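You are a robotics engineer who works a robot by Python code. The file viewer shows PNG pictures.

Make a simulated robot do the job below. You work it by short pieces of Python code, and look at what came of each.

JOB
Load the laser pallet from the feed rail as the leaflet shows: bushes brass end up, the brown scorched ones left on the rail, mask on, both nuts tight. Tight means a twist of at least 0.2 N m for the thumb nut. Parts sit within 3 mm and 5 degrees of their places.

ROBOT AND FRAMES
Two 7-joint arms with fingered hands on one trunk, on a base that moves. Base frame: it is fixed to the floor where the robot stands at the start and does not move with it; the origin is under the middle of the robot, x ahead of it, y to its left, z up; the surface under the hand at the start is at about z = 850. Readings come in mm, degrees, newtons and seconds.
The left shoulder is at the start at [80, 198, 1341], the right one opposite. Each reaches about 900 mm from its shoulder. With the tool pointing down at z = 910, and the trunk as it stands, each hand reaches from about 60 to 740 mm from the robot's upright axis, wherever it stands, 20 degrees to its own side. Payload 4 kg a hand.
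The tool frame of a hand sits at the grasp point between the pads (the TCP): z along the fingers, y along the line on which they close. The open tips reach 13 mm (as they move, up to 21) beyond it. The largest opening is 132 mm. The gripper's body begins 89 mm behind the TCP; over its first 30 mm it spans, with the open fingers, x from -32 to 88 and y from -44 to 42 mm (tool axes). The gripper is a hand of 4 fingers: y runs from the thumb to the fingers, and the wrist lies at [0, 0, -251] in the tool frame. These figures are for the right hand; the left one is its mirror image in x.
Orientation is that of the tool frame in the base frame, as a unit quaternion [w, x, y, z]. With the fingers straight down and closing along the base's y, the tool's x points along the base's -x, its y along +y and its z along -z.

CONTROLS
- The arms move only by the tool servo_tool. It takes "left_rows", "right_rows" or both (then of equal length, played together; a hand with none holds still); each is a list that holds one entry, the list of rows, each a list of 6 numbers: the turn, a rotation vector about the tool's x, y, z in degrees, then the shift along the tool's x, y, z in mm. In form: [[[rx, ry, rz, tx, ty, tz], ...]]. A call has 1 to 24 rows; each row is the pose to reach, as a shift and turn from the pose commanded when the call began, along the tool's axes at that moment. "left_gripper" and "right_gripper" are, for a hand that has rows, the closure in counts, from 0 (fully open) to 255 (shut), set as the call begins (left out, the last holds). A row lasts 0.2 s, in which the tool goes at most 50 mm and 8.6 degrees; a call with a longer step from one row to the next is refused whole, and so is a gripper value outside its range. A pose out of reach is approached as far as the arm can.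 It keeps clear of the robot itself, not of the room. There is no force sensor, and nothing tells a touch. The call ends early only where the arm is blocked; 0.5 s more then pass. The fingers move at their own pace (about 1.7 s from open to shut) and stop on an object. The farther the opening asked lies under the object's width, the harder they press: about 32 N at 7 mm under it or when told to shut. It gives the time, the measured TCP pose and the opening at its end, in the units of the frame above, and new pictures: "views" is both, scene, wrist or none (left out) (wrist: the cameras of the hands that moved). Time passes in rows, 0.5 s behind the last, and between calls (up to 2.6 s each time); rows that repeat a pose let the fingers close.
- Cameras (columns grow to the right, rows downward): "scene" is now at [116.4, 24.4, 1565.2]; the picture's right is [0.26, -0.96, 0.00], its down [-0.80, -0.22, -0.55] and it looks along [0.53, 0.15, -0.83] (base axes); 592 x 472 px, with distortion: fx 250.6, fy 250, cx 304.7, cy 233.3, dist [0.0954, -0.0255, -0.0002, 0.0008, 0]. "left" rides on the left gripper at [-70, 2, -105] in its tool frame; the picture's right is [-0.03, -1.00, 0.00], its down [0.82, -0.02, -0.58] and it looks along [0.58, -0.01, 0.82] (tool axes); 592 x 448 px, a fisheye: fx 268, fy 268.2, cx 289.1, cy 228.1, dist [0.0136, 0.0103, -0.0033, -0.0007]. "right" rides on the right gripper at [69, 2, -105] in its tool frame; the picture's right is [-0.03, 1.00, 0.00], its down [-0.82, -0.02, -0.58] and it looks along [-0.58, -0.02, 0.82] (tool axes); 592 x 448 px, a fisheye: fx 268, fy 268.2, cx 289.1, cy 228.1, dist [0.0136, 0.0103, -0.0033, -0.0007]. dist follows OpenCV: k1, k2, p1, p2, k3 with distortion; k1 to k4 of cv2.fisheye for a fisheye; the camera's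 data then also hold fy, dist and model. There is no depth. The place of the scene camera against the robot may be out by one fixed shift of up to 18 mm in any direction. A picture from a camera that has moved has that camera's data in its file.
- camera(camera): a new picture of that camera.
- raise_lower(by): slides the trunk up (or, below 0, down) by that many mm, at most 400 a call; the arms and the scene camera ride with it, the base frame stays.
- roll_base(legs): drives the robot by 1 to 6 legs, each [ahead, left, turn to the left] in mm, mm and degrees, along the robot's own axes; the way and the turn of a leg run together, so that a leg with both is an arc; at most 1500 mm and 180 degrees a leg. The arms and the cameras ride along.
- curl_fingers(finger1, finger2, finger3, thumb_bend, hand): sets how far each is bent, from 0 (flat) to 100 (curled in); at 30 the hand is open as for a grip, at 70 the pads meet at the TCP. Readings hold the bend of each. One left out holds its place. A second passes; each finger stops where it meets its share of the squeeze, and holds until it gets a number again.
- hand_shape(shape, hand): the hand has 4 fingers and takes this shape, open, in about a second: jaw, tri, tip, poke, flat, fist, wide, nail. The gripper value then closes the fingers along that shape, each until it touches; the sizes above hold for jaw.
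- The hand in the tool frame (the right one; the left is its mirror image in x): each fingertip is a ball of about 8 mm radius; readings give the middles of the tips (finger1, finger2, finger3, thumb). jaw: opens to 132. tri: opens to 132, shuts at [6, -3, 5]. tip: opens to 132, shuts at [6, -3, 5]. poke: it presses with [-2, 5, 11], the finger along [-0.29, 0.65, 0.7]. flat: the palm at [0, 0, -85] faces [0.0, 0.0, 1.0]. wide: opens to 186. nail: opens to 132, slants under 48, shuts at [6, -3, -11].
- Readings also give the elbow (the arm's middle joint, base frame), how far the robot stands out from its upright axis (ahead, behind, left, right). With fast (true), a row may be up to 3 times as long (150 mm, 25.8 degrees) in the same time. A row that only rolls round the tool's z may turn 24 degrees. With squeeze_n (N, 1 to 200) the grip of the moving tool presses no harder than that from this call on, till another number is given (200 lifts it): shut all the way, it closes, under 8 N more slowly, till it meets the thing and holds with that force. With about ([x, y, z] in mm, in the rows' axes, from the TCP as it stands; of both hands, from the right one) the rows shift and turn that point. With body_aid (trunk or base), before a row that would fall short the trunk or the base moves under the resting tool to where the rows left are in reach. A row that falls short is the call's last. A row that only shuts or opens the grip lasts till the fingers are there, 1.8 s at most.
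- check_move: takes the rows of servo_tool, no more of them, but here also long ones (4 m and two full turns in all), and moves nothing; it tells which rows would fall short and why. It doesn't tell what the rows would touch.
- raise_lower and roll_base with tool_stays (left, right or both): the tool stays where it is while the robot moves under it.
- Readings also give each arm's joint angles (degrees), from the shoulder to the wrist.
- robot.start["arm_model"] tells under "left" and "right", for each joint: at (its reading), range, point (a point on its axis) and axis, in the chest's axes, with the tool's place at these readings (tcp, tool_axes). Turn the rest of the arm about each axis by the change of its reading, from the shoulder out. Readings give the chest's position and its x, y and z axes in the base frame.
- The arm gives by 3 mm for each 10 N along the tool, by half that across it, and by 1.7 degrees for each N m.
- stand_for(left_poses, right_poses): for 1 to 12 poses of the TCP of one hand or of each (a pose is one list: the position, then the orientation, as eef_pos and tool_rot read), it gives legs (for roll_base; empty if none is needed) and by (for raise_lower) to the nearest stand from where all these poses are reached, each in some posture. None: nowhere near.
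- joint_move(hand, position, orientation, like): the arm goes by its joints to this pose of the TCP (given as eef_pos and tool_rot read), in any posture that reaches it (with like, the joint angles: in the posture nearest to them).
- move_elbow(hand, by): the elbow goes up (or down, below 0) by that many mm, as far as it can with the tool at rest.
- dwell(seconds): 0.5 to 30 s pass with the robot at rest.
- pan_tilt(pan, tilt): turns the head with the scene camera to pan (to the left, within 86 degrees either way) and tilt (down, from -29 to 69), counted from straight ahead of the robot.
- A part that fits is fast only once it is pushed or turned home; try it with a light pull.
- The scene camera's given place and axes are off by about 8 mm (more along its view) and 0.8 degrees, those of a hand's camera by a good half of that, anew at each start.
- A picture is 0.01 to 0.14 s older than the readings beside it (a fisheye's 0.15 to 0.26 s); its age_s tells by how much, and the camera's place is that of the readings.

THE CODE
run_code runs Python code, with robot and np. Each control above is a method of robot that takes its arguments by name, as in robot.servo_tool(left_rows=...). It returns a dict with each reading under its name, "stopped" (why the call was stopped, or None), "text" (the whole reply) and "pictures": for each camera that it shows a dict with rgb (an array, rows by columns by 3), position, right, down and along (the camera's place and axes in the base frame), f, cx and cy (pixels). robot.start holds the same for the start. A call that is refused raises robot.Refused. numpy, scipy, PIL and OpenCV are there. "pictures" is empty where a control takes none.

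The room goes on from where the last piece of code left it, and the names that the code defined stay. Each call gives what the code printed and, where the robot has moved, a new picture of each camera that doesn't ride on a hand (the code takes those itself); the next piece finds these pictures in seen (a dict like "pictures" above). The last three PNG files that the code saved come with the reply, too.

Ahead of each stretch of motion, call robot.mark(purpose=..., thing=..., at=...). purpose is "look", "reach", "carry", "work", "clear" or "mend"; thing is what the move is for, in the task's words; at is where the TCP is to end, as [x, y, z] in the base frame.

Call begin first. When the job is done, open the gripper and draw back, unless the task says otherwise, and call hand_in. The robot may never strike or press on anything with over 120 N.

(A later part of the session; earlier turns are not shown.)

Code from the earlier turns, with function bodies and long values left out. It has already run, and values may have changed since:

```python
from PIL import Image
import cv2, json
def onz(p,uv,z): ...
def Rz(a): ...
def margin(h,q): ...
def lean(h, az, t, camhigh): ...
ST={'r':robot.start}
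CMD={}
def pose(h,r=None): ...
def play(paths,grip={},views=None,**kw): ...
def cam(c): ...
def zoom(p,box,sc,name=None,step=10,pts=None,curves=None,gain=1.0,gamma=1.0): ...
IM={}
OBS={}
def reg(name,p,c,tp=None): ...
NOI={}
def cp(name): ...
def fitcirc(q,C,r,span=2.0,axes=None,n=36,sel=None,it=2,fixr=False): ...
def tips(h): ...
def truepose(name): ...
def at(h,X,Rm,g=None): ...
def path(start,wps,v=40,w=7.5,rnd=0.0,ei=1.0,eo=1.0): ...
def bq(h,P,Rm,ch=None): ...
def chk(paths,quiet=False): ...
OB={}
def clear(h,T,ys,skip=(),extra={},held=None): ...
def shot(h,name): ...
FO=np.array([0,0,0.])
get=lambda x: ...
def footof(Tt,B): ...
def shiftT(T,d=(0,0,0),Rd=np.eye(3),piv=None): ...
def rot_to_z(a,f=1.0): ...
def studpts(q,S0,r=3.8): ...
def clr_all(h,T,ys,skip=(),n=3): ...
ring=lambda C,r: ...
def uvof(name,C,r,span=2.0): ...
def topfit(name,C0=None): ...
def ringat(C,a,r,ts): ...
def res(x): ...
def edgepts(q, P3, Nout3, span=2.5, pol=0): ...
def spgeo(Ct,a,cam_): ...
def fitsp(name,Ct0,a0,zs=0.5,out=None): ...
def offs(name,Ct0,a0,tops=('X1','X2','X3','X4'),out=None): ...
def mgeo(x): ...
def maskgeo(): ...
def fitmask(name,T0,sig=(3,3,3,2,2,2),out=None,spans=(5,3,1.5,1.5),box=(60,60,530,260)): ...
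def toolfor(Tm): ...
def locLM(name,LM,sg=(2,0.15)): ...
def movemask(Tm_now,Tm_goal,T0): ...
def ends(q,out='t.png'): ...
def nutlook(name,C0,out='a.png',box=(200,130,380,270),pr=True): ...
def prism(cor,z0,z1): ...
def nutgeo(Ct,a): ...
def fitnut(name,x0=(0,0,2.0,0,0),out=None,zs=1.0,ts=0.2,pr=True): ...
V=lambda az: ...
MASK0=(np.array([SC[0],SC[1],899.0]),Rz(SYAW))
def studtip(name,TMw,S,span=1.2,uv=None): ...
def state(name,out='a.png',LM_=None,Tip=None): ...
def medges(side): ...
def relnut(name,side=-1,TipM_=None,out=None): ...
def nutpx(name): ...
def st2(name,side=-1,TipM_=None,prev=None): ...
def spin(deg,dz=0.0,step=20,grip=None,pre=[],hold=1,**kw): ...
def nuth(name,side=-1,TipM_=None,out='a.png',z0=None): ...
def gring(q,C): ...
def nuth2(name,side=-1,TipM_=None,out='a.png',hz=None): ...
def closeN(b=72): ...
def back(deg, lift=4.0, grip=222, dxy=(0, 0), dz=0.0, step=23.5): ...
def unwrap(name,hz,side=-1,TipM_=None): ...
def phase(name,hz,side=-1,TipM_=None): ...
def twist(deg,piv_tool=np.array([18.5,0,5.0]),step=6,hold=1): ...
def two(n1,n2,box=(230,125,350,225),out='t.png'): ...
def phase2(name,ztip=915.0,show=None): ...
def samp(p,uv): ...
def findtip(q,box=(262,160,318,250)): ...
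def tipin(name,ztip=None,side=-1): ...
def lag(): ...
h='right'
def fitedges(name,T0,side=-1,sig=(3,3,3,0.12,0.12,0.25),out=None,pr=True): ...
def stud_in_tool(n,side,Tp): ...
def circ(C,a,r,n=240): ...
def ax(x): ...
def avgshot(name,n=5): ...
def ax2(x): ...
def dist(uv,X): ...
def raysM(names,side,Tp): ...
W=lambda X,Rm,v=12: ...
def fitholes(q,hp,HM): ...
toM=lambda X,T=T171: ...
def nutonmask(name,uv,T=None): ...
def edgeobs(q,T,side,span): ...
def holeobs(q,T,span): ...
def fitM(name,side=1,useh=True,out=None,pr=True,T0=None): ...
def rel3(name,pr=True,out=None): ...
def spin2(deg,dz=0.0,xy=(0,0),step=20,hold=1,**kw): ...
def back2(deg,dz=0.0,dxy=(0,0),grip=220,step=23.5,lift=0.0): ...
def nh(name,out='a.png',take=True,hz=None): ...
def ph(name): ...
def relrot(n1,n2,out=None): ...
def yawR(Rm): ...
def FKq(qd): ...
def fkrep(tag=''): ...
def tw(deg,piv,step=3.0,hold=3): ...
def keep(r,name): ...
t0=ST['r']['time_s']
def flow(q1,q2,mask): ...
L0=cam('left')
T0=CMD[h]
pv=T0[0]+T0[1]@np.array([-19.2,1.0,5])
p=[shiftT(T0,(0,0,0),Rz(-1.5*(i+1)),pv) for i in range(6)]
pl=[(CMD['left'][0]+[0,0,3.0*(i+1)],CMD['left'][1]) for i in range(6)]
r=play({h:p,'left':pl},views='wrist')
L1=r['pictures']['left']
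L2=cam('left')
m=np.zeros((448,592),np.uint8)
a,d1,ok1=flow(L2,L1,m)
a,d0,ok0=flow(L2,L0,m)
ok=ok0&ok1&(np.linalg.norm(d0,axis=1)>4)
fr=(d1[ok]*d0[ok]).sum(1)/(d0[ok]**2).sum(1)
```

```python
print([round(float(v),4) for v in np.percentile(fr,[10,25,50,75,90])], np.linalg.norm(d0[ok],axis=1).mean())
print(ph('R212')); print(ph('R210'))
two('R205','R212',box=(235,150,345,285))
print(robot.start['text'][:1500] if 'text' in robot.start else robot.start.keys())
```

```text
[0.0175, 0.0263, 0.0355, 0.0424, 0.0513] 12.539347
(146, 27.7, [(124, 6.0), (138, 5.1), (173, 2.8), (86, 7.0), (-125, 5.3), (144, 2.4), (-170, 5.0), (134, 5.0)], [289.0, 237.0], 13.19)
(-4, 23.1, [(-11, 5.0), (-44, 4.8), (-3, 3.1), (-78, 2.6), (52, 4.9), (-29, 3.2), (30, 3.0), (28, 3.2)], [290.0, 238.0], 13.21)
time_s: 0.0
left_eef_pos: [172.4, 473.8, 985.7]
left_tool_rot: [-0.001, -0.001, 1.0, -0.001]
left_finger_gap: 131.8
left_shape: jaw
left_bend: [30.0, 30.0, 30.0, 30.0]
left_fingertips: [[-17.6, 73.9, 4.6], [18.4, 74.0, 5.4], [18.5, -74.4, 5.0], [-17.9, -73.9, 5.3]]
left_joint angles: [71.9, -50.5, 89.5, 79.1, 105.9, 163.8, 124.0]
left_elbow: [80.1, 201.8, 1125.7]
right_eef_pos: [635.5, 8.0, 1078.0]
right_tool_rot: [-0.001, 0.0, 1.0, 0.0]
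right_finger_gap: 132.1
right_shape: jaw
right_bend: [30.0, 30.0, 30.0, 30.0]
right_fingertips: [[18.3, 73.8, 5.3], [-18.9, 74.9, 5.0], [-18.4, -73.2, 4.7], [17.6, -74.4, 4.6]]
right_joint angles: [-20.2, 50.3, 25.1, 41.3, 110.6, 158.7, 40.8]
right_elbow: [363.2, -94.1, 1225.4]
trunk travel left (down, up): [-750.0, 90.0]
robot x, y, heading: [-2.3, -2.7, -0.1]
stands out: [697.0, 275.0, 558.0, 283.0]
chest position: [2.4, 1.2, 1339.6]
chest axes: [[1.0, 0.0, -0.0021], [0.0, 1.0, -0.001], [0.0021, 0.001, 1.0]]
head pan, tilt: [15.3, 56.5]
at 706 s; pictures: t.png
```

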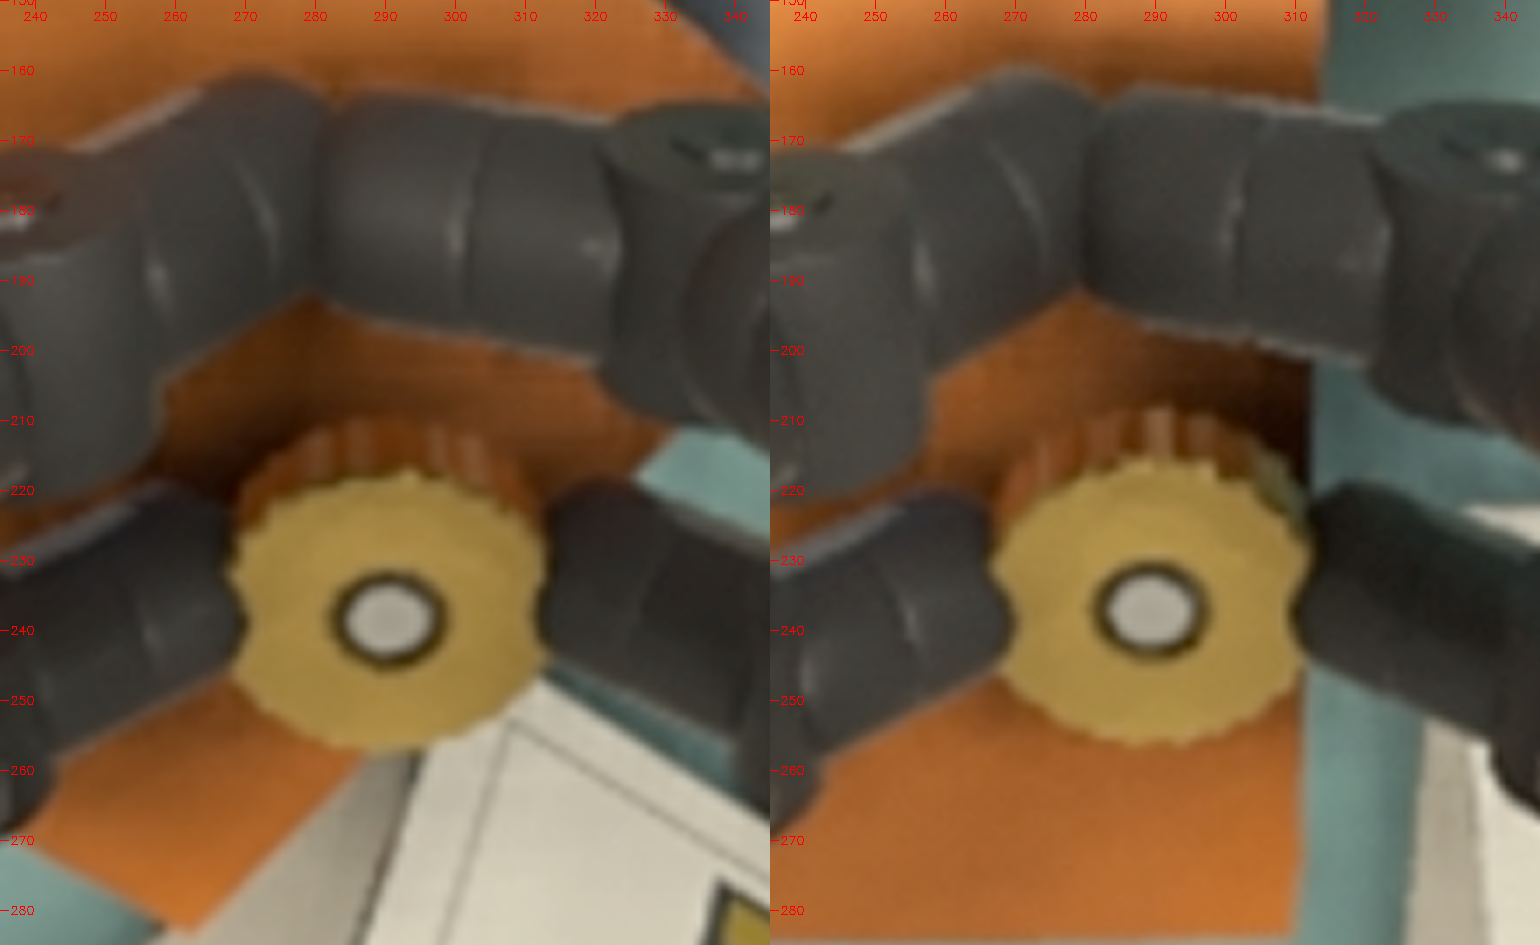

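```python
show=[]
for n in ('R196','R203','R204','R205','R206','R207','R208','R209_1','R209_3','R210','R211','R212'):
    q=cp(n); P_,R_=truepose(n); o=phase2(n,ztip=(P_+R_@[-18,0,1.2])[2],show=show); print(n,'yaw %.1f'%yawR(R_),o[0],o[1],o[3],o[4])
A_=np.vstack(show); A_=(255*(A_/255).clip(0,1)**0.7).astype(np.uint8); Image.fromarray(A_).resize((1440,A_.shape[0]*2)).save('a.png')
```

```text
R196 yaw -113.9 -88 18.2 [290.0, 235.0] 13.27
R203 yaw -141.5 -38 27.1 [286.0, 238.0] 12.95
R204 yaw -141.5 -46 25.0 [286.0, 238.0] 13.0
R205 yaw -141.7 -79 20.0 [290.0, 239.0] 13.14
R206 yaw -149.5 -86 22.5 [290.0, 238.0] 13.21
R207 yaw -165.6 -87 23.3 [290.0, 237.0] 13.12
R208 yaw -171.6 20 22.2 [290.0, 238.0] 13.1
R209_1 yaw -171.6 -9 24.8 [290.0, 238.0] 13.21
R209_3 yaw -171.6 -5 23.9 [290.0, 238.0] 13.23
R210 yaw -171.6 -4 23.1 [290.0, 238.0] 13.21
R211 yaw 179.6 148 24.0 [289.0, 237.0] 13.08
R212 yaw 179.6 146 27.7 [289.0, 237.0] 13.19
at 706 s; pictures: a.png
```

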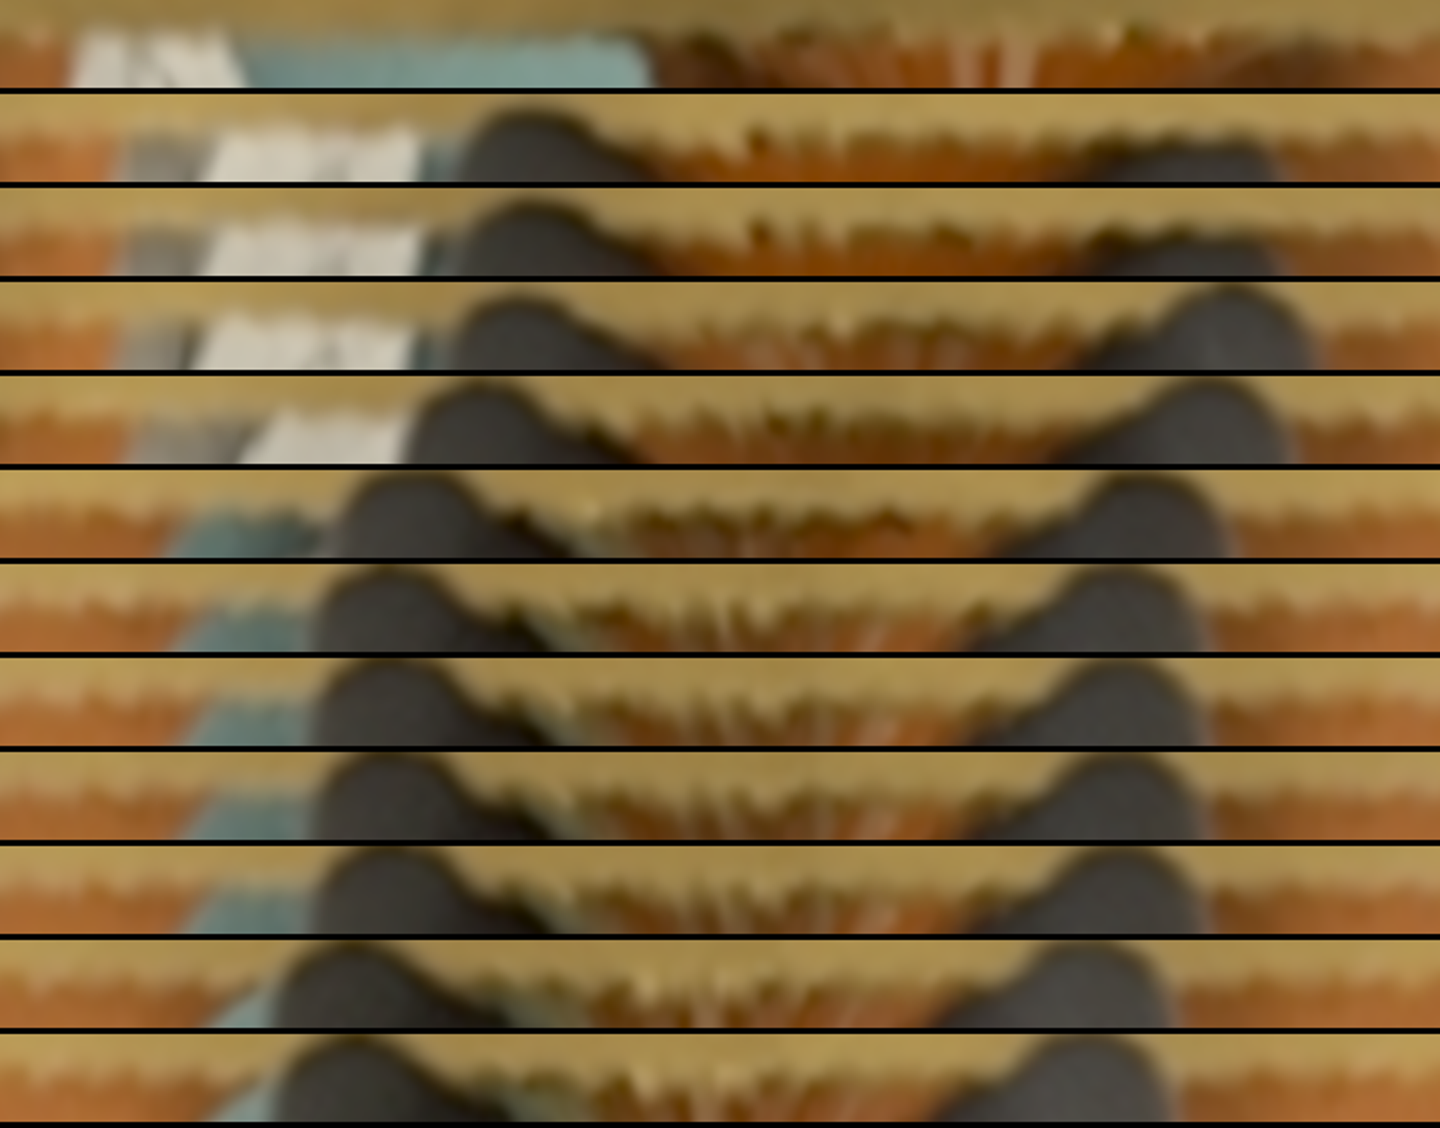

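```python
def ph1(n):
    P_,R_=truepose(n); o=phase2(n,ztip=(P_+R_@[-18,0,1.2])[2]); return o
last=ph1('R212')[0]; NI=213
def tstep(deg=10,step=2.5,piv=(-19.0,0.6,5)):
    global last,NI
    tw(deg,piv,step=step,hold=2); n='R%d'%NI; NI+=1; shot(h,n); avgshot(n,2); o=ph1(n); d=((o[0]-last+60)%360-60)/24; last=o[0]
    print('   ',n,'phase',o[0],o[1],'nut turned %.1f'%d,'px',o[3]); return d
for i in range(3): tstep()
two('R212','R%d'%(NI-1),box=(235,150,345,285))
```

```text
right t 709.8 P [622.7 367.7 914.7] err [-2.2 -0.6 -2.2] rot err [-0.2  0.   0.7] gap 20.7 q [-50.6  50.9   0.6  40.5 144.6 114.4 112.4] stopped None
twist 10 t 709.8 FK yaw err 0.81 read lag 0.68 q7 112.4 FK [440.7, 259.7, -457.3] bend [75.0, 65.0, 65.0, 65.0] [[-18.0, 16.2, 4.6], [-18.0, -16.6, 4.9]]
    R213 phase -70 22.1 nut turned 6.0 px [289.0, 237.0]
right t 712.3 P [623.1 371.  914.7] err [-2.6 -0.5 -2.2] rot err [-0.2  0.1  0.8] gap 20.7 q [-50.6  51.3  -0.1  40.7 145.2 113.8 122.8] stopped None
twist 10 t 712.3 FK yaw err 0.72 read lag 0.84 q7 122.8 FK [440.8, 261.8, -457.7] bend [75.0, 65.0, 65.0, 65.0] [[-18.0, 16.2, 4.6], [-18.6, -15.9, 4.1]]
    R214 phase 71 17.1 nut turned 5.9 px [289.0, 238.0]
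right t 714.7 P [624.9 373.9 916.4] err [-2.1 -0.6 -0.5] rot err [-0.4  0.2  0.5] gap 20.7 q [-50.6  52.3  -1.1  40.2 146.  112.5 133.5] stopped None
twist 10 t 714.7 FK yaw err 0.67 read lag 0.49 q7 133.5 FK [442.5, 264.7, -458.1] bend [75.0, 65.0, 65.0, 65.0] [[-18.0, 16.2, 4.6], [-18.8, -17.7, 4.4]]
    R215 phase -95 20.4 nut turned 8.1 px [289.0, 238.0]
at 716 s; pictures: scene, t.png
```

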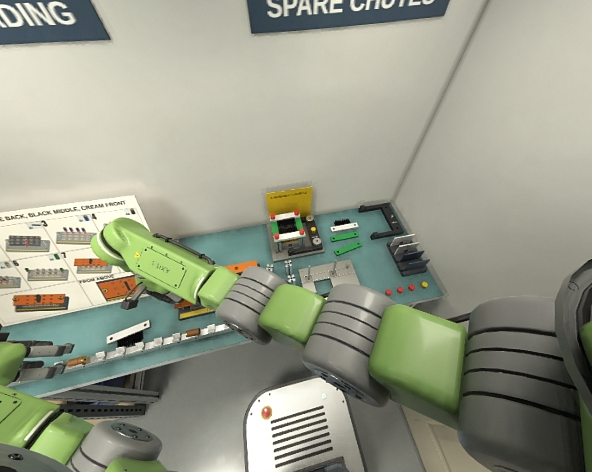

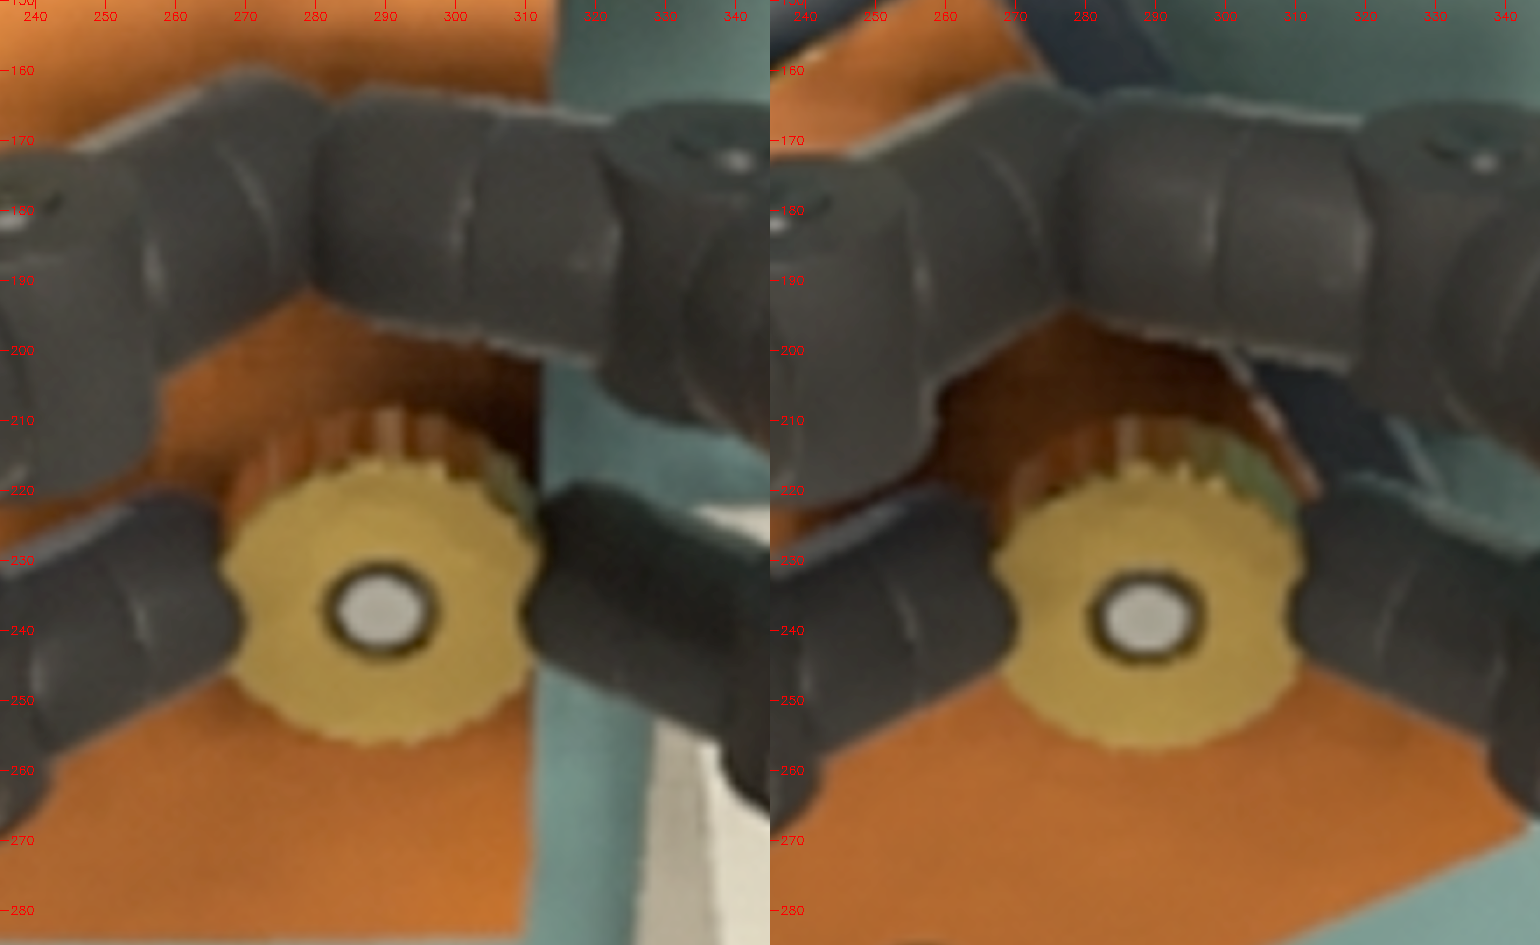

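```python
for i in range(3): tstep(step=3.4)
two('R215','R%d'%(NI-1),box=(235,150,345,285))
```

```text
right t 718.8 P [626.  375.7 915.3] err [-2.9 -1.5 -1.6] rot err [-0.2  0.1  0.8] gap 20.6 q [-50.5  53.3  -2.   39.7 147.  111.  144. ] stopped None
twist 10 t 718.8 FK yaw err 0.82 read lag 0.77 q7 144.0 FK [445.4, 268.2, -457.6] bend [76.0, 65.0, 66.0, 65.0] [[-18.0, 16.2, 4.6], [-17.5, -15.6, 4.6]]
    R216 phase 126 16.6 nut turned 9.2 px [288.0, 239.0]
right t 721.1 P [629.  379.  915.5] err [-2.1 -0.5 -1.4] rot err [0.1 0.2 1.3] gap 20.6 q [-50.5  53.4  -2.4  40.1 147.4 110.3 153.9] stopped None
twist 10 t 721.1 FK yaw err 1.27 read lag 1.31 q7 153.9 FK [446.8, 270.1, -457.6] bend [76.0, 65.0, 66.0, 65.0] [[-18.0, 16.2, 4.6], [-17.5, -15.6, 4.6]]
    R217 phase -106 29.3 nut turned 5.3 px [288.0, 239.0]
right t 723.4 P [628.6 385.1 915.5] err [-5.2  3.7 -1.4] rot err [0.2 0.1 0.4] gap 20.5 q [-50.7  53.6  -2.9  40.5 147.9 109.4 165.5] stopped None
twist 10 t 723.4 FK yaw err 0.31 read lag 0.43 q7 165.5 FK [447.0, 274.0, -457.3] bend [76.0, 66.0, 67.0, 65.0] [[-17.8, 15.9, 3.6], [-18.4, -15.2, 4.0]]
    R218 phase -114 17.5 nut turned -0.3 px [289.0, 246.0]
at 724 s; pictures: scene, t.png
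```

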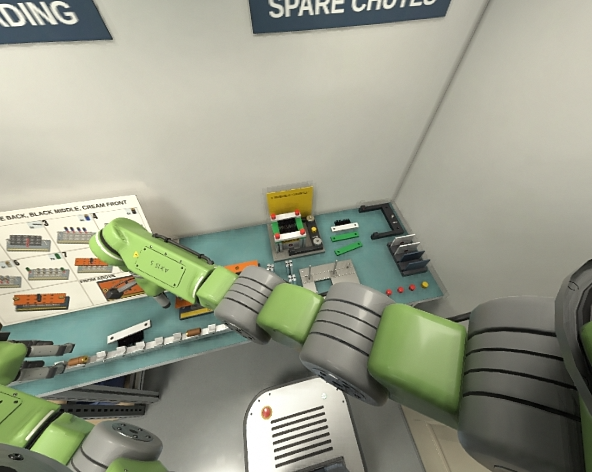

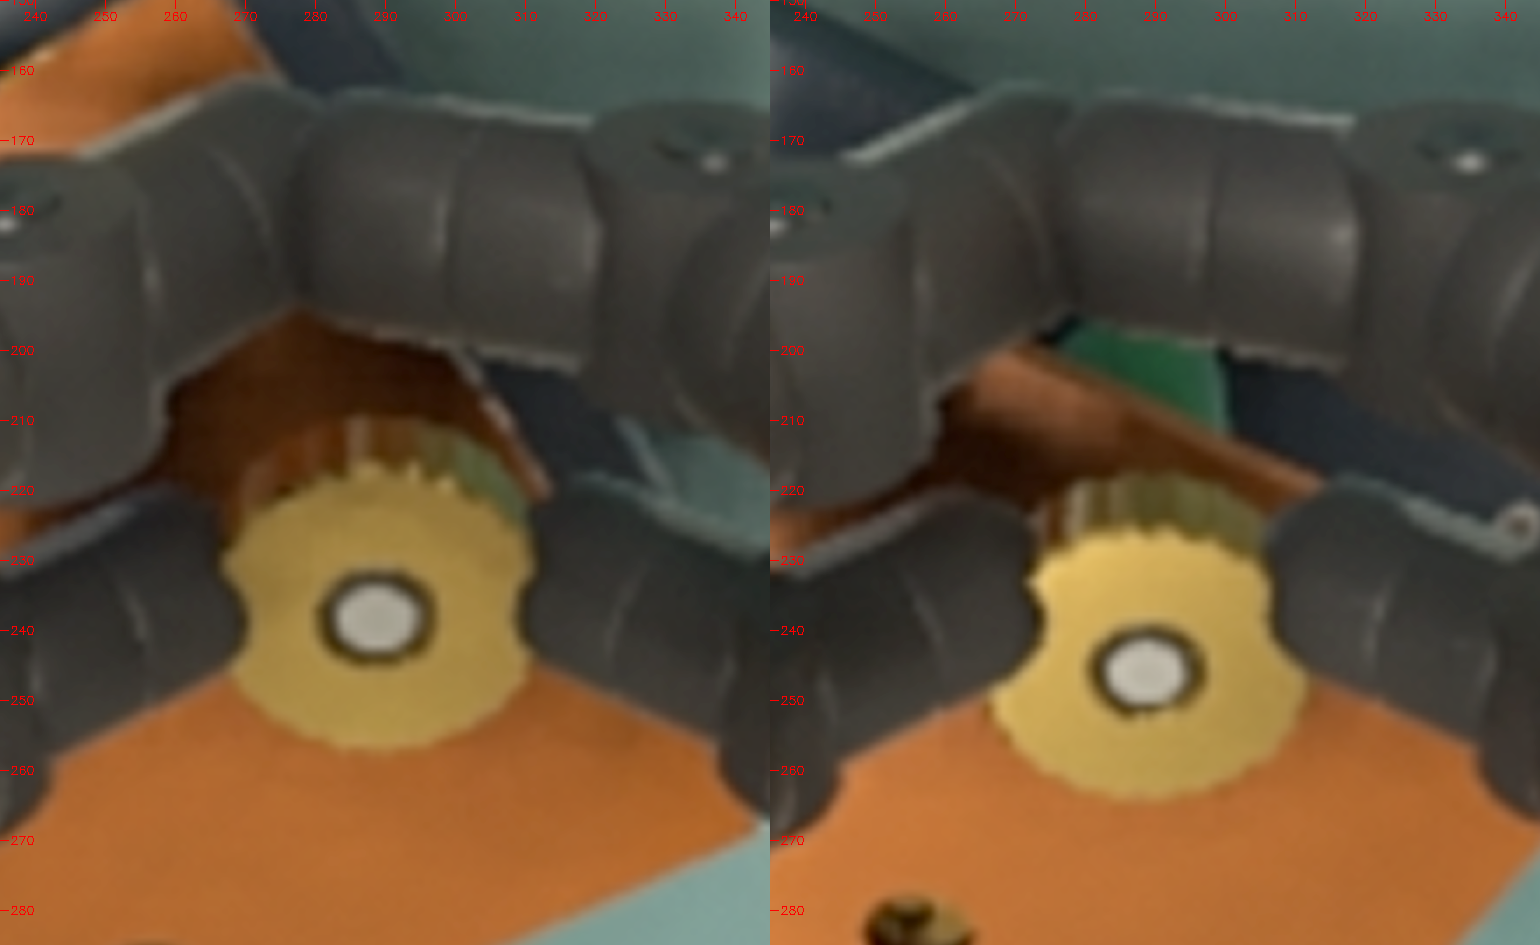

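```python
ch=np.array(ST['r']['chest position'])
SA=np.array([640.0,158.6,914.3]); GA=SA+[0,0,-4.3]; GPF=np.array([-18.5,0.5,5.5])
for az in range(280,90,-20):
    Tg=at(h,GA,lean(h,az+180,3,True),GPF); q_=bq(h,Tg[0],Tg[1],ch)
    print(az,None if q_ is None else (int(margin(h,q_)),int(q_[4]),int(q_[6])),clr_all(h,Tg,(26,26,26,26),skip=('mask','tR','nutA','sp2','X1','Y1','Z1'),n=2))
for n in ('R140','R144'):
    q=cp(n); P_,R_=truepose(n); uv=findtip(q); print(n,uv,(P_+R_@[-18,0.8,1.2]).round(1))
P_,R_=truepose('R196'); print((P_+R_@[-17,0.8,1.2]).round(1))
```

```text
280 (32, 129, -27) [(9.5, 'extr', 'f12'), (26.8, 'sample', 'th1')]
260 (31, 132, -4) [(-3.8, 'extr', 'th2'), (12.6, 'sample', 'th0')]
240 (31, 132, 15) [(-7.0, 'extr', 'th2'), (17.9, 'sample', 'th0')]
220 (30, 132, 35) [(0.0, 'extr', 'th2'), (21.8, 'sample', 'f30')]
200 (29, 134, 55) [(3.8, 'extr', 'f32'), (25.5, 'stripY', 'f22')]
180 (30, 132, 73) [(-0.1, 'extr', 'f32'), (25.6, 'stripY', 'f22')]
160 (30, 133, 94) [(7.2, 'extr', 'f32'), (25.5, 'stripY', 'f22')]
140 (28, 135, 115) [(17.4, 'extr', 'f32'), (25.6, 'stripY', 'f22')]
120 (29, 133, 133) [(25.8, 'stripX', 'f22'), (26.5, 'extr', 'f31')]
100 (21, 130, 150) [(27.5, 'stripZ', 'th2'), (27.5, 'stripX', 'f12')]
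R140 [290. 236.] [638.3 158.2 914.9]
R144 [290. 234.] [637.8 158.5 916.2]
[640.3 364.  913.3]
at 724 s; pictures: none, as the robot has not moved
```

```python
E_=OB['extr']; print(E_.min(0),E_.max(0)); tp=E_[E_[:,2]>E_[:,2].max()-1]; print(np.unique((tp[:,:2]/10).round().astype(int),axis=0).tolist()[:60])
SA=np.array([638.6,158.4,914.3]); GA=SA+[0,0,-4.3]
for az in list(range(420,80,-20))+[150,90]:
    Tg=at(h,GA,lean(h,az+180,3,True),GPF); q_=bq(h,Tg[0],Tg[1],ch); sk=('mask','tR','nutA','sp2','X1','Y1','Z1')
    print(az,None if q_ is None else (int(margin(h,q_)),int(q_[6])),'open',clear(h,Tg,(25,25,25,25),skip=sk),'shut',clear(h,Tg,(8,16.5,16.5,9),skip=sk))
```

```text
[587.5  40.  849. ] [675.  120.9 912. ]
[[59, 4], [59, 5], [59, 6], [59, 7], [59, 9], [59, 10], [60, 4], [60, 5], [60, 6], [60, 7], [60, 9], [60, 10], [61, 4], [61, 5], [61, 6], [61, 7], [61, 9], [61, 10], [61, 11], [62, 4], [62, 5], [62, 6], [62, 7], [63, 4], [63, 5], [63, 6], [63, 7], [63, 10], [64, 4], [64, 5], [64, 6], [64, 7], [64, 10], [64, 11], [64, 12], [65, 4], [65, 5], [65, 6], [65, 7], [65, 10], [65, 11], [65, 12], [66, 4], [66, 5], [66, 6], [66, 7], [66, 10], [66, 11], [67, 4], [67, 5], [67, 6], [67, 7], [68, 4], [68, 5], [68, 6], [68, 7]]
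420 (18, -153) open (21.8, 'extr', 'f21') shut (22.0, 'extr', 'f21')
400 (27, -144) open (11.6, 'extr', 'f21') shut (13.1, 'extr', 'f21')
380 (31, -124) open (4.4, 'extr', 'f22') shut (7.2, 'extr', 'f21')
360 (32, -105) open (1.4, 'extr', 'f22') shut (5.7, 'extr', 'f21')
340 (32, -86) open (0.2, 'extr', 'f12') shut (8.8, 'extr', 'f11')
320 (32, -64) open (-6.5, 'extr', 'f12') shut (2.8, 'extr', 'f12')
300 (33, -46) open (-4.6, 'extr', 'f12') shut (-3.4, 'extr', 'f12')
280 (32, -27) open (8.5, 'extr', 'th2') shut (-4.4, 'extr', 'f12')
260 (31, -7) open (-4.8, 'extr', 'th2') shut (-6.9, 'extr', 'th2')
240 (30, 15) open (-6.9, 'extr', 'th2') shut (0.7, 'extr', 'th2')
220 (30, 35) open (1.7, 'extr', 'th2') shut (9.1, 'extr', 'th1')
200 (29, 55) open (3.7, 'extr', 'f32') shut (7.1, 'extr', 'f31')
180 (30, 73) open (0.7, 'extr', 'f32') shut (5.3, 'extr', 'f31')
160 (30, 94) open (8.4, 'extr', 'f32') shut (10.7, 'extr', 'f32')
140 (28, 115) open (18.3, 'extr', 'f31') shut (18.8, 'extr', 'f32')
120 (29, 133) open (25.9, 'stripX', 'f22') shut (26.1, 'extr', 'f32')
100 (20, 151) open (27.5, 'stripZ', 'th2') shut (27.5, 'stripY', 'f12')
150 (29, 105) open (13.4, 'extr', 'f32') shut (14.7, 'extr', 'f32')
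90 (14, 157) open (27.4, 'stripX', 'f12') shut (27.4, 'stripY', 'f12')
at 724 s; pictures: none, as the robot has not moved
```

```python
robot.mark(purpose='clear',thing='second thumb nut',at=[634.0,381.0,945.0])
T0=CMD[h]; play({h:[T0]*5},grip={h:190}); fkrep('released'); print(tips(h).tolist()); avgshot('R219',2); print(ph1('R219')[:2],ph1('R219')[3])
EC=np.array([2.0,0.3,1.6]); TA=at(h,GA+EC,lean(h,160+180,3,True),GPF); Th=(TA[0]+[0,0,10],TA[1])
p=path(T0,[(T0[0]+[0,0,16],T0[1],9),(T0[0]+[0,-35,32],None,24),((T0[0]+TA[0])/2+[0,0,34],lean(h,140+180,3,True),30),(TA[0]+[0,30,28],TA[1],28),(TA[0]+[0,2,18],TA[1],18),Th+(8,)],rnd=1.0,ei=1,eo=1.5); p+=[Th]
print(len(p)); ok=chk({h:p}); print([clear(h,(T[0]-EC,T[1]),(25,25,25,25),skip=('tL','sp1','nutA','tR'))[:2] for T in p[::2]])
if ok and np.abs(tips(h)[1:3,1]).min()>22.5:
    robot.mark(purpose='mend',thing='first thumb nut',at=(TA[0]-EC).round(1).tolist())
    play({h:p}); avgshot('R220',3); T=fitedges2('R220',MASK0,-1); P_,R_=truepose('R220'); q=cp('R220'); uv=findtip(q); C=fitcirc(q,onz(q,uv,T[0][2]+13.7)[0],4.75,span=0.8,it=3,fixr=True)[0]; Ct=R_.T@(C-P_); print(uv,Ct.round(2))
    Image.fromarray(q['rgb']).resize((1184,896)).save('b.png'); zoom(cp('R219'),(235,185,345,285),6,'a.png',gamma=0.8)
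```

```text
right t 726.6 P [629.8 380.6 915.8] err [-4.  -0.8 -1.1] rot err [-0.3 -0.2  0.1] gap 33.1 q [-50.6  53.7  -2.9  40.4 147.3 109.6 165.6] stopped None
released t 726.6 FK yaw err 0.00 read lag 0.07 q7 165.6 FK [449.3, 271.8, -457.0] bend [60.0, 59.0, 60.0, 60.0] [[-17.9, 25.7, 4.6], [-17.4, -25.2, 5.0]]
[[17.9, 25.0, 5.3], [-17.9, 25.7, 4.6], [-17.4, -25.2, 5.0], [17.3, -24.8, 6.0]]
(-92, 33.8) [290.0, 239.0]
15
15 rows: every row is in reach
[(6.6, 'mask'), (24.0, 'mask'), (27.7, 'mask'), (18.1, 'mask'), (14.5, 'mask'), (26.3, 'mask'), (12.7, 'extr'), (12.1, 'extr')]
right t 730.3 P [622.3 166.1 926.3] err [-1.   1.6 -1.8] rot err [-0.2  0.1  0.4] gap 32.6 q [-33.8   7.2  32.   71.8 121.9 148.5  83.1] stopped None
R220 x [0.23, 0.08, 1.13, -0.02, -0.02, 0.0] n 67 46 35 med 0.22
[286. 227.] [-17.9  -1.2  11.2]
at 730 s; pictures: scene, b.png, a.png
```

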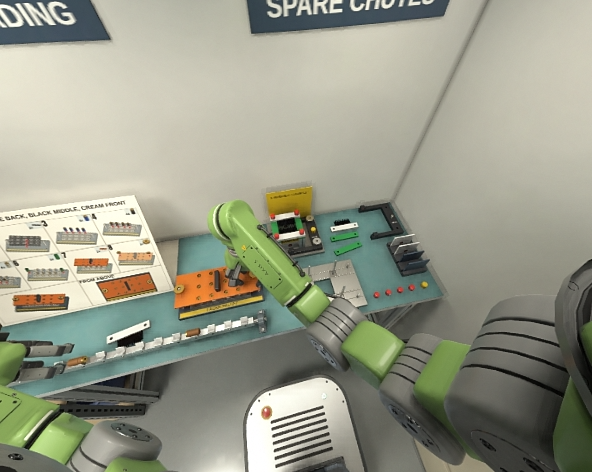

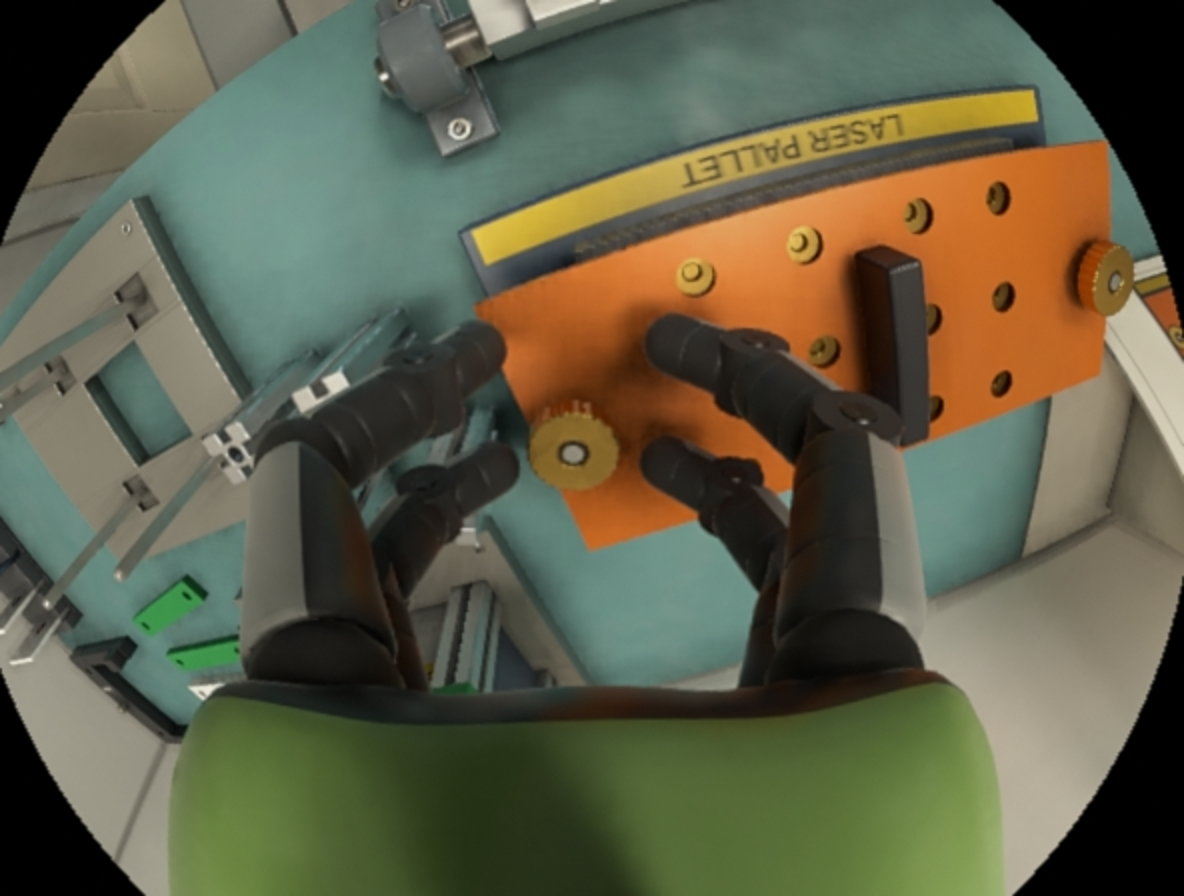

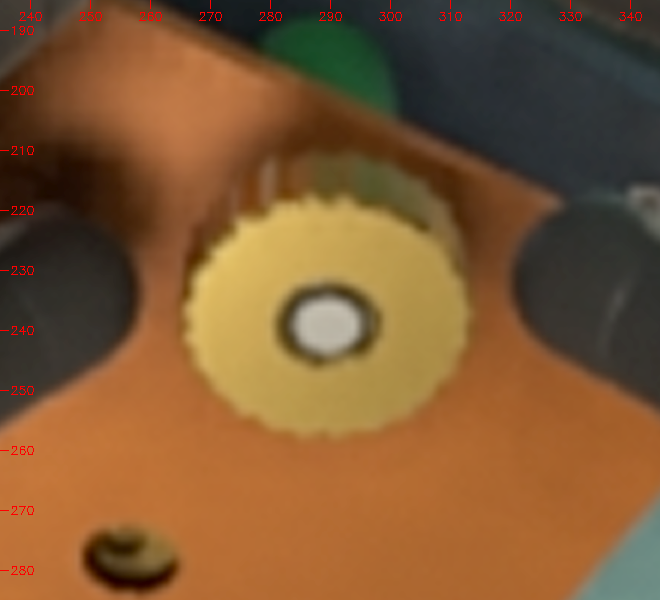

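```python
Tg=(CMD[h][0]+CMD[h][1]@(Ct-np.array([-17.8,0.4,1.5])),CMD[h][1])
p=path(CMD[h],[Tg],v=4.5,ei=1,eo=1.5); play({h:p+[Tg]*2}); fkrep('free'); avgshot('R221',3)
T=fitedges2('R221',MASK0,-1); P_,R_=truepose('R221'); q=cp('R221'); uv=findtip(q); C=fitcirc(q,onz(q,uv,T[0][2]+13.7)[0],4.75,span=0.8,it=3,fixr=True)[0]; Ct=R_.T@(C-P_); print(uv,Ct.round(2),ph1('R221')[:2])
if abs(Ct[0]+17.8)<1.6 and abs(Ct[1])<2.2 and abs(Ct[2]-1.5)<1.6:
    robot.mark(purpose='work',thing='first thumb nut',at=[638.0,177.0,915.5])
    play({h:[CMD[h]]*7},grip={h:236},squeeze_n=200); fkrep('pinched'); print(tips(h).tolist()); avgshot('R222',2); o=ph1('R222'); last=o[0]; print(o[:2],o[3]); two('R221','R222',box=(235,150,345,285))
```

```text
right t 731.6 P [619.8 163.9 916.4] err [-2.6  0.9 -2. ] rot err [-0.1  0.   0.4] gap 32.6 q [-33.6   7.3  30.2  72.6 123.7 146.2  84.6] stopped None
free t 731.6 FK yaw err 0.45 read lag 0.42 q7 84.6 FK [441.7, 55.0, -456.8] bend [60.0, 59.0, 60.0, 60.0] [[-18.5, 25.3, 6.5], [-18.0, -23.5, 4.7]]
R221 x [-0.22, 0.41, 1.74, 0.09, -0.06, 0.01] n 75 42 32 med 0.26
[291. 236.] [-17.5   1.2   1.2] (-109, 24.4)
right t 738.0 P [620.7 163.5 916.6] err [-1.7  0.5 -1.8] rot err [-0.1  0.2  0.4] gap 17.5 q [-33.5   7.3  30.   72.7 124.  146.1  84.7] stopped None
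pinched t 738.0 FK yaw err 0.41 read lag 0.42 q7 84.7 FK [441.3, 54.9, -457.7] bend [74.0, 65.0, 66.0, 67.0] [[-17.9, 18.0, 4.1], [-17.9, -16.1, 3.2]]
[[18.2, 3.3, -0.8], [-17.9, 18.0, 4.1], [-17.9, -16.1, 3.2], [19.3, -6.0, -0.6]]
(-90, 26.1) [290.0, 238.0]
at 739 s; pictures: scene, t.png
```

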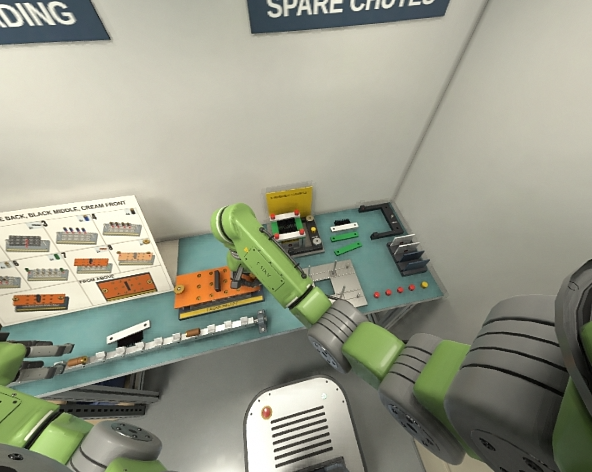

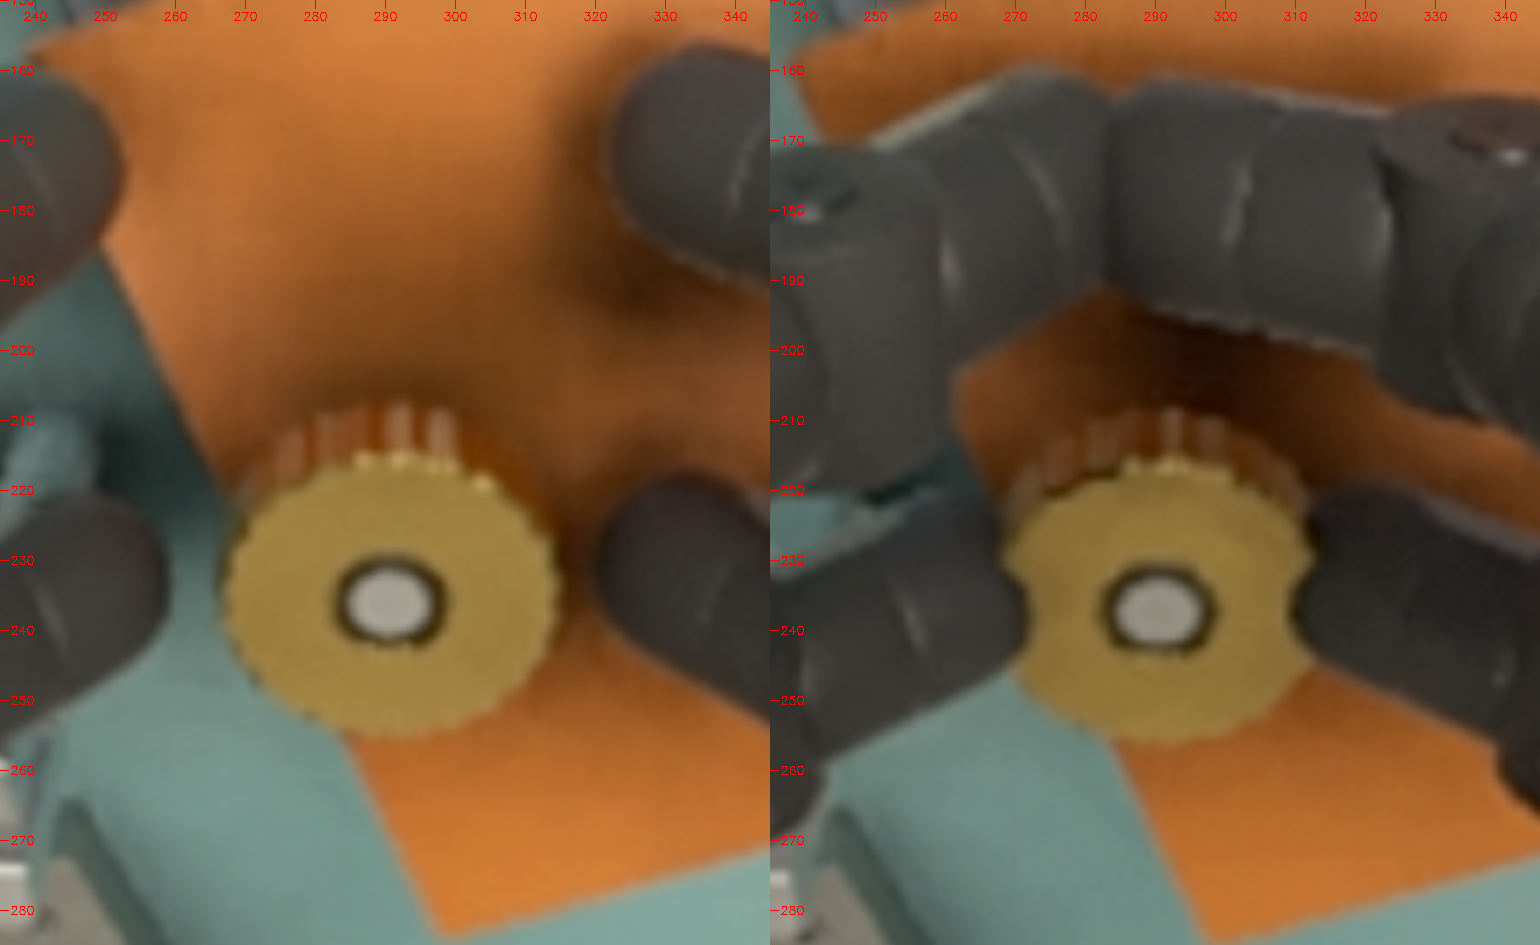

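```python
NI=223; log=[]
for i in range(7):
    d=tstep(10,step=3.4,piv=(-18.3,1.0,5)); P_,R_=FKq(ST['r']['right_joint angles']); ye=(yawR(R_)-yawR(CMD[h][1])+180)%360-180-0.69; log.append((round(d,1),round(ye,2)))
    if findtip(cp('R%d'%(NI-1)))[1]>242 or (ye>1.25 and d<3) or ST['r']['right_joint angles'][6]>158: break
print(log); two('R222','R%d'%(NI-1),box=(235,150,345,285))
```

```text
right t 741.7 P [622.  166.2 914.7] err [-1.6  0.2 -3.7] rot err [-0.2  0.3  0.8] gap 17.5 q [-33.7   8.6  27.9  73.9 124.2 146.2  94.5] stopped None
twist 10 t 741.7 FK yaw err 0.84 read lag 0.80 q7 94.5 FK [442.4, 58.9, -456.9] bend [74.0, 65.0, 66.0, 67.0] [[-17.9, 18.0, 4.1], [-17.9, -16.1, 3.2]]
    R223 phase 13 7.2 nut turned 4.3 px [290.0, 238.0]
right t 744.1 P [624.1 168.9 915.3] err [-1.1  0.3 -3.1] rot err [0.  0.3 0.5] gap 17.5 q [-33.7   9.8  25.6  75.3 124.6 146.  104.9] stopped None
twist 10 t 744.1 FK yaw err 0.69 read lag 0.49 q7 104.9 FK [444.0, 61.1, -457.2] bend [74.0, 65.0, 66.0, 67.0] [[-17.9, 18.0, 4.1], [-17.9, -16.1, 3.2]]
    R224 phase 128 21.4 nut turned 4.8 px [290.0, 237.0]
right t 746.5 P [625.2 170.9 916.2] err [-2.1 -0.1 -2.2] rot err [0.1 0.1 0.9] gap 17.5 q [-33.7  10.5  23.5  77.2 125.3 145.3 115.3] stopped None
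twist 10 t 746.5 FK yaw err 0.91 read lag 0.92 q7 115.3 FK [445.4, 62.8, -457.3] bend [74.0, 64.0, 66.0, 67.0] [[-17.9, 17.8, 5.4], [-17.9, -16.1, 3.2]]
    R225 phase -36 23.7 nut turned 8.2 px [291.0, 237.0]
right t 748.9 P [627.6 173.2 915.5] err [-2.2  0.3 -2.9] rot err [ 0.1 -0.1  1.5] gap 17.5 q [-33.7  11.5  21.4  78.6 125.9 144.5 125.4] stopped None
twist 10 t 748.9 FK yaw err 1.43 read lag 1.53 q7 125.4 FK [448.0, 64.4, -457.6] bend [74.0, 64.0, 66.0, 67.0] [[-17.9, 17.8, 5.4], [-17.9, -16.1, 3.2]]
    R226 phase 146 27.1 nut turned 7.6 px [291.0, 238.0]
right t 751.5 P [630.7 178.1 916.9] err [-1.9  3.7 -1.5] rot err [-0.2 -0.1  0.6] gap 17.3 q [-34.   12.9  19.2  79.5 126.3 143.8 137.2] stopped None
twist 10 t 751.5 FK yaw err 0.41 read lag 0.62 q7 137.2 FK [450.3, 68.2, -457.9] bend [74.0, 65.0, 66.0, 67.0] [[-17.9, 17.8, 5.4], [-17.9, -16.1, 3.2]]
    R227 phase -61 17.2 nut turned 6.4 px [291.0, 243.0]
[(4.3, 0.84), (4.8, 0.69), (8.2, 0.91), (7.6, 1.43), (6.4, 0.41)]
at 752 s; pictures: scene, t.png
```

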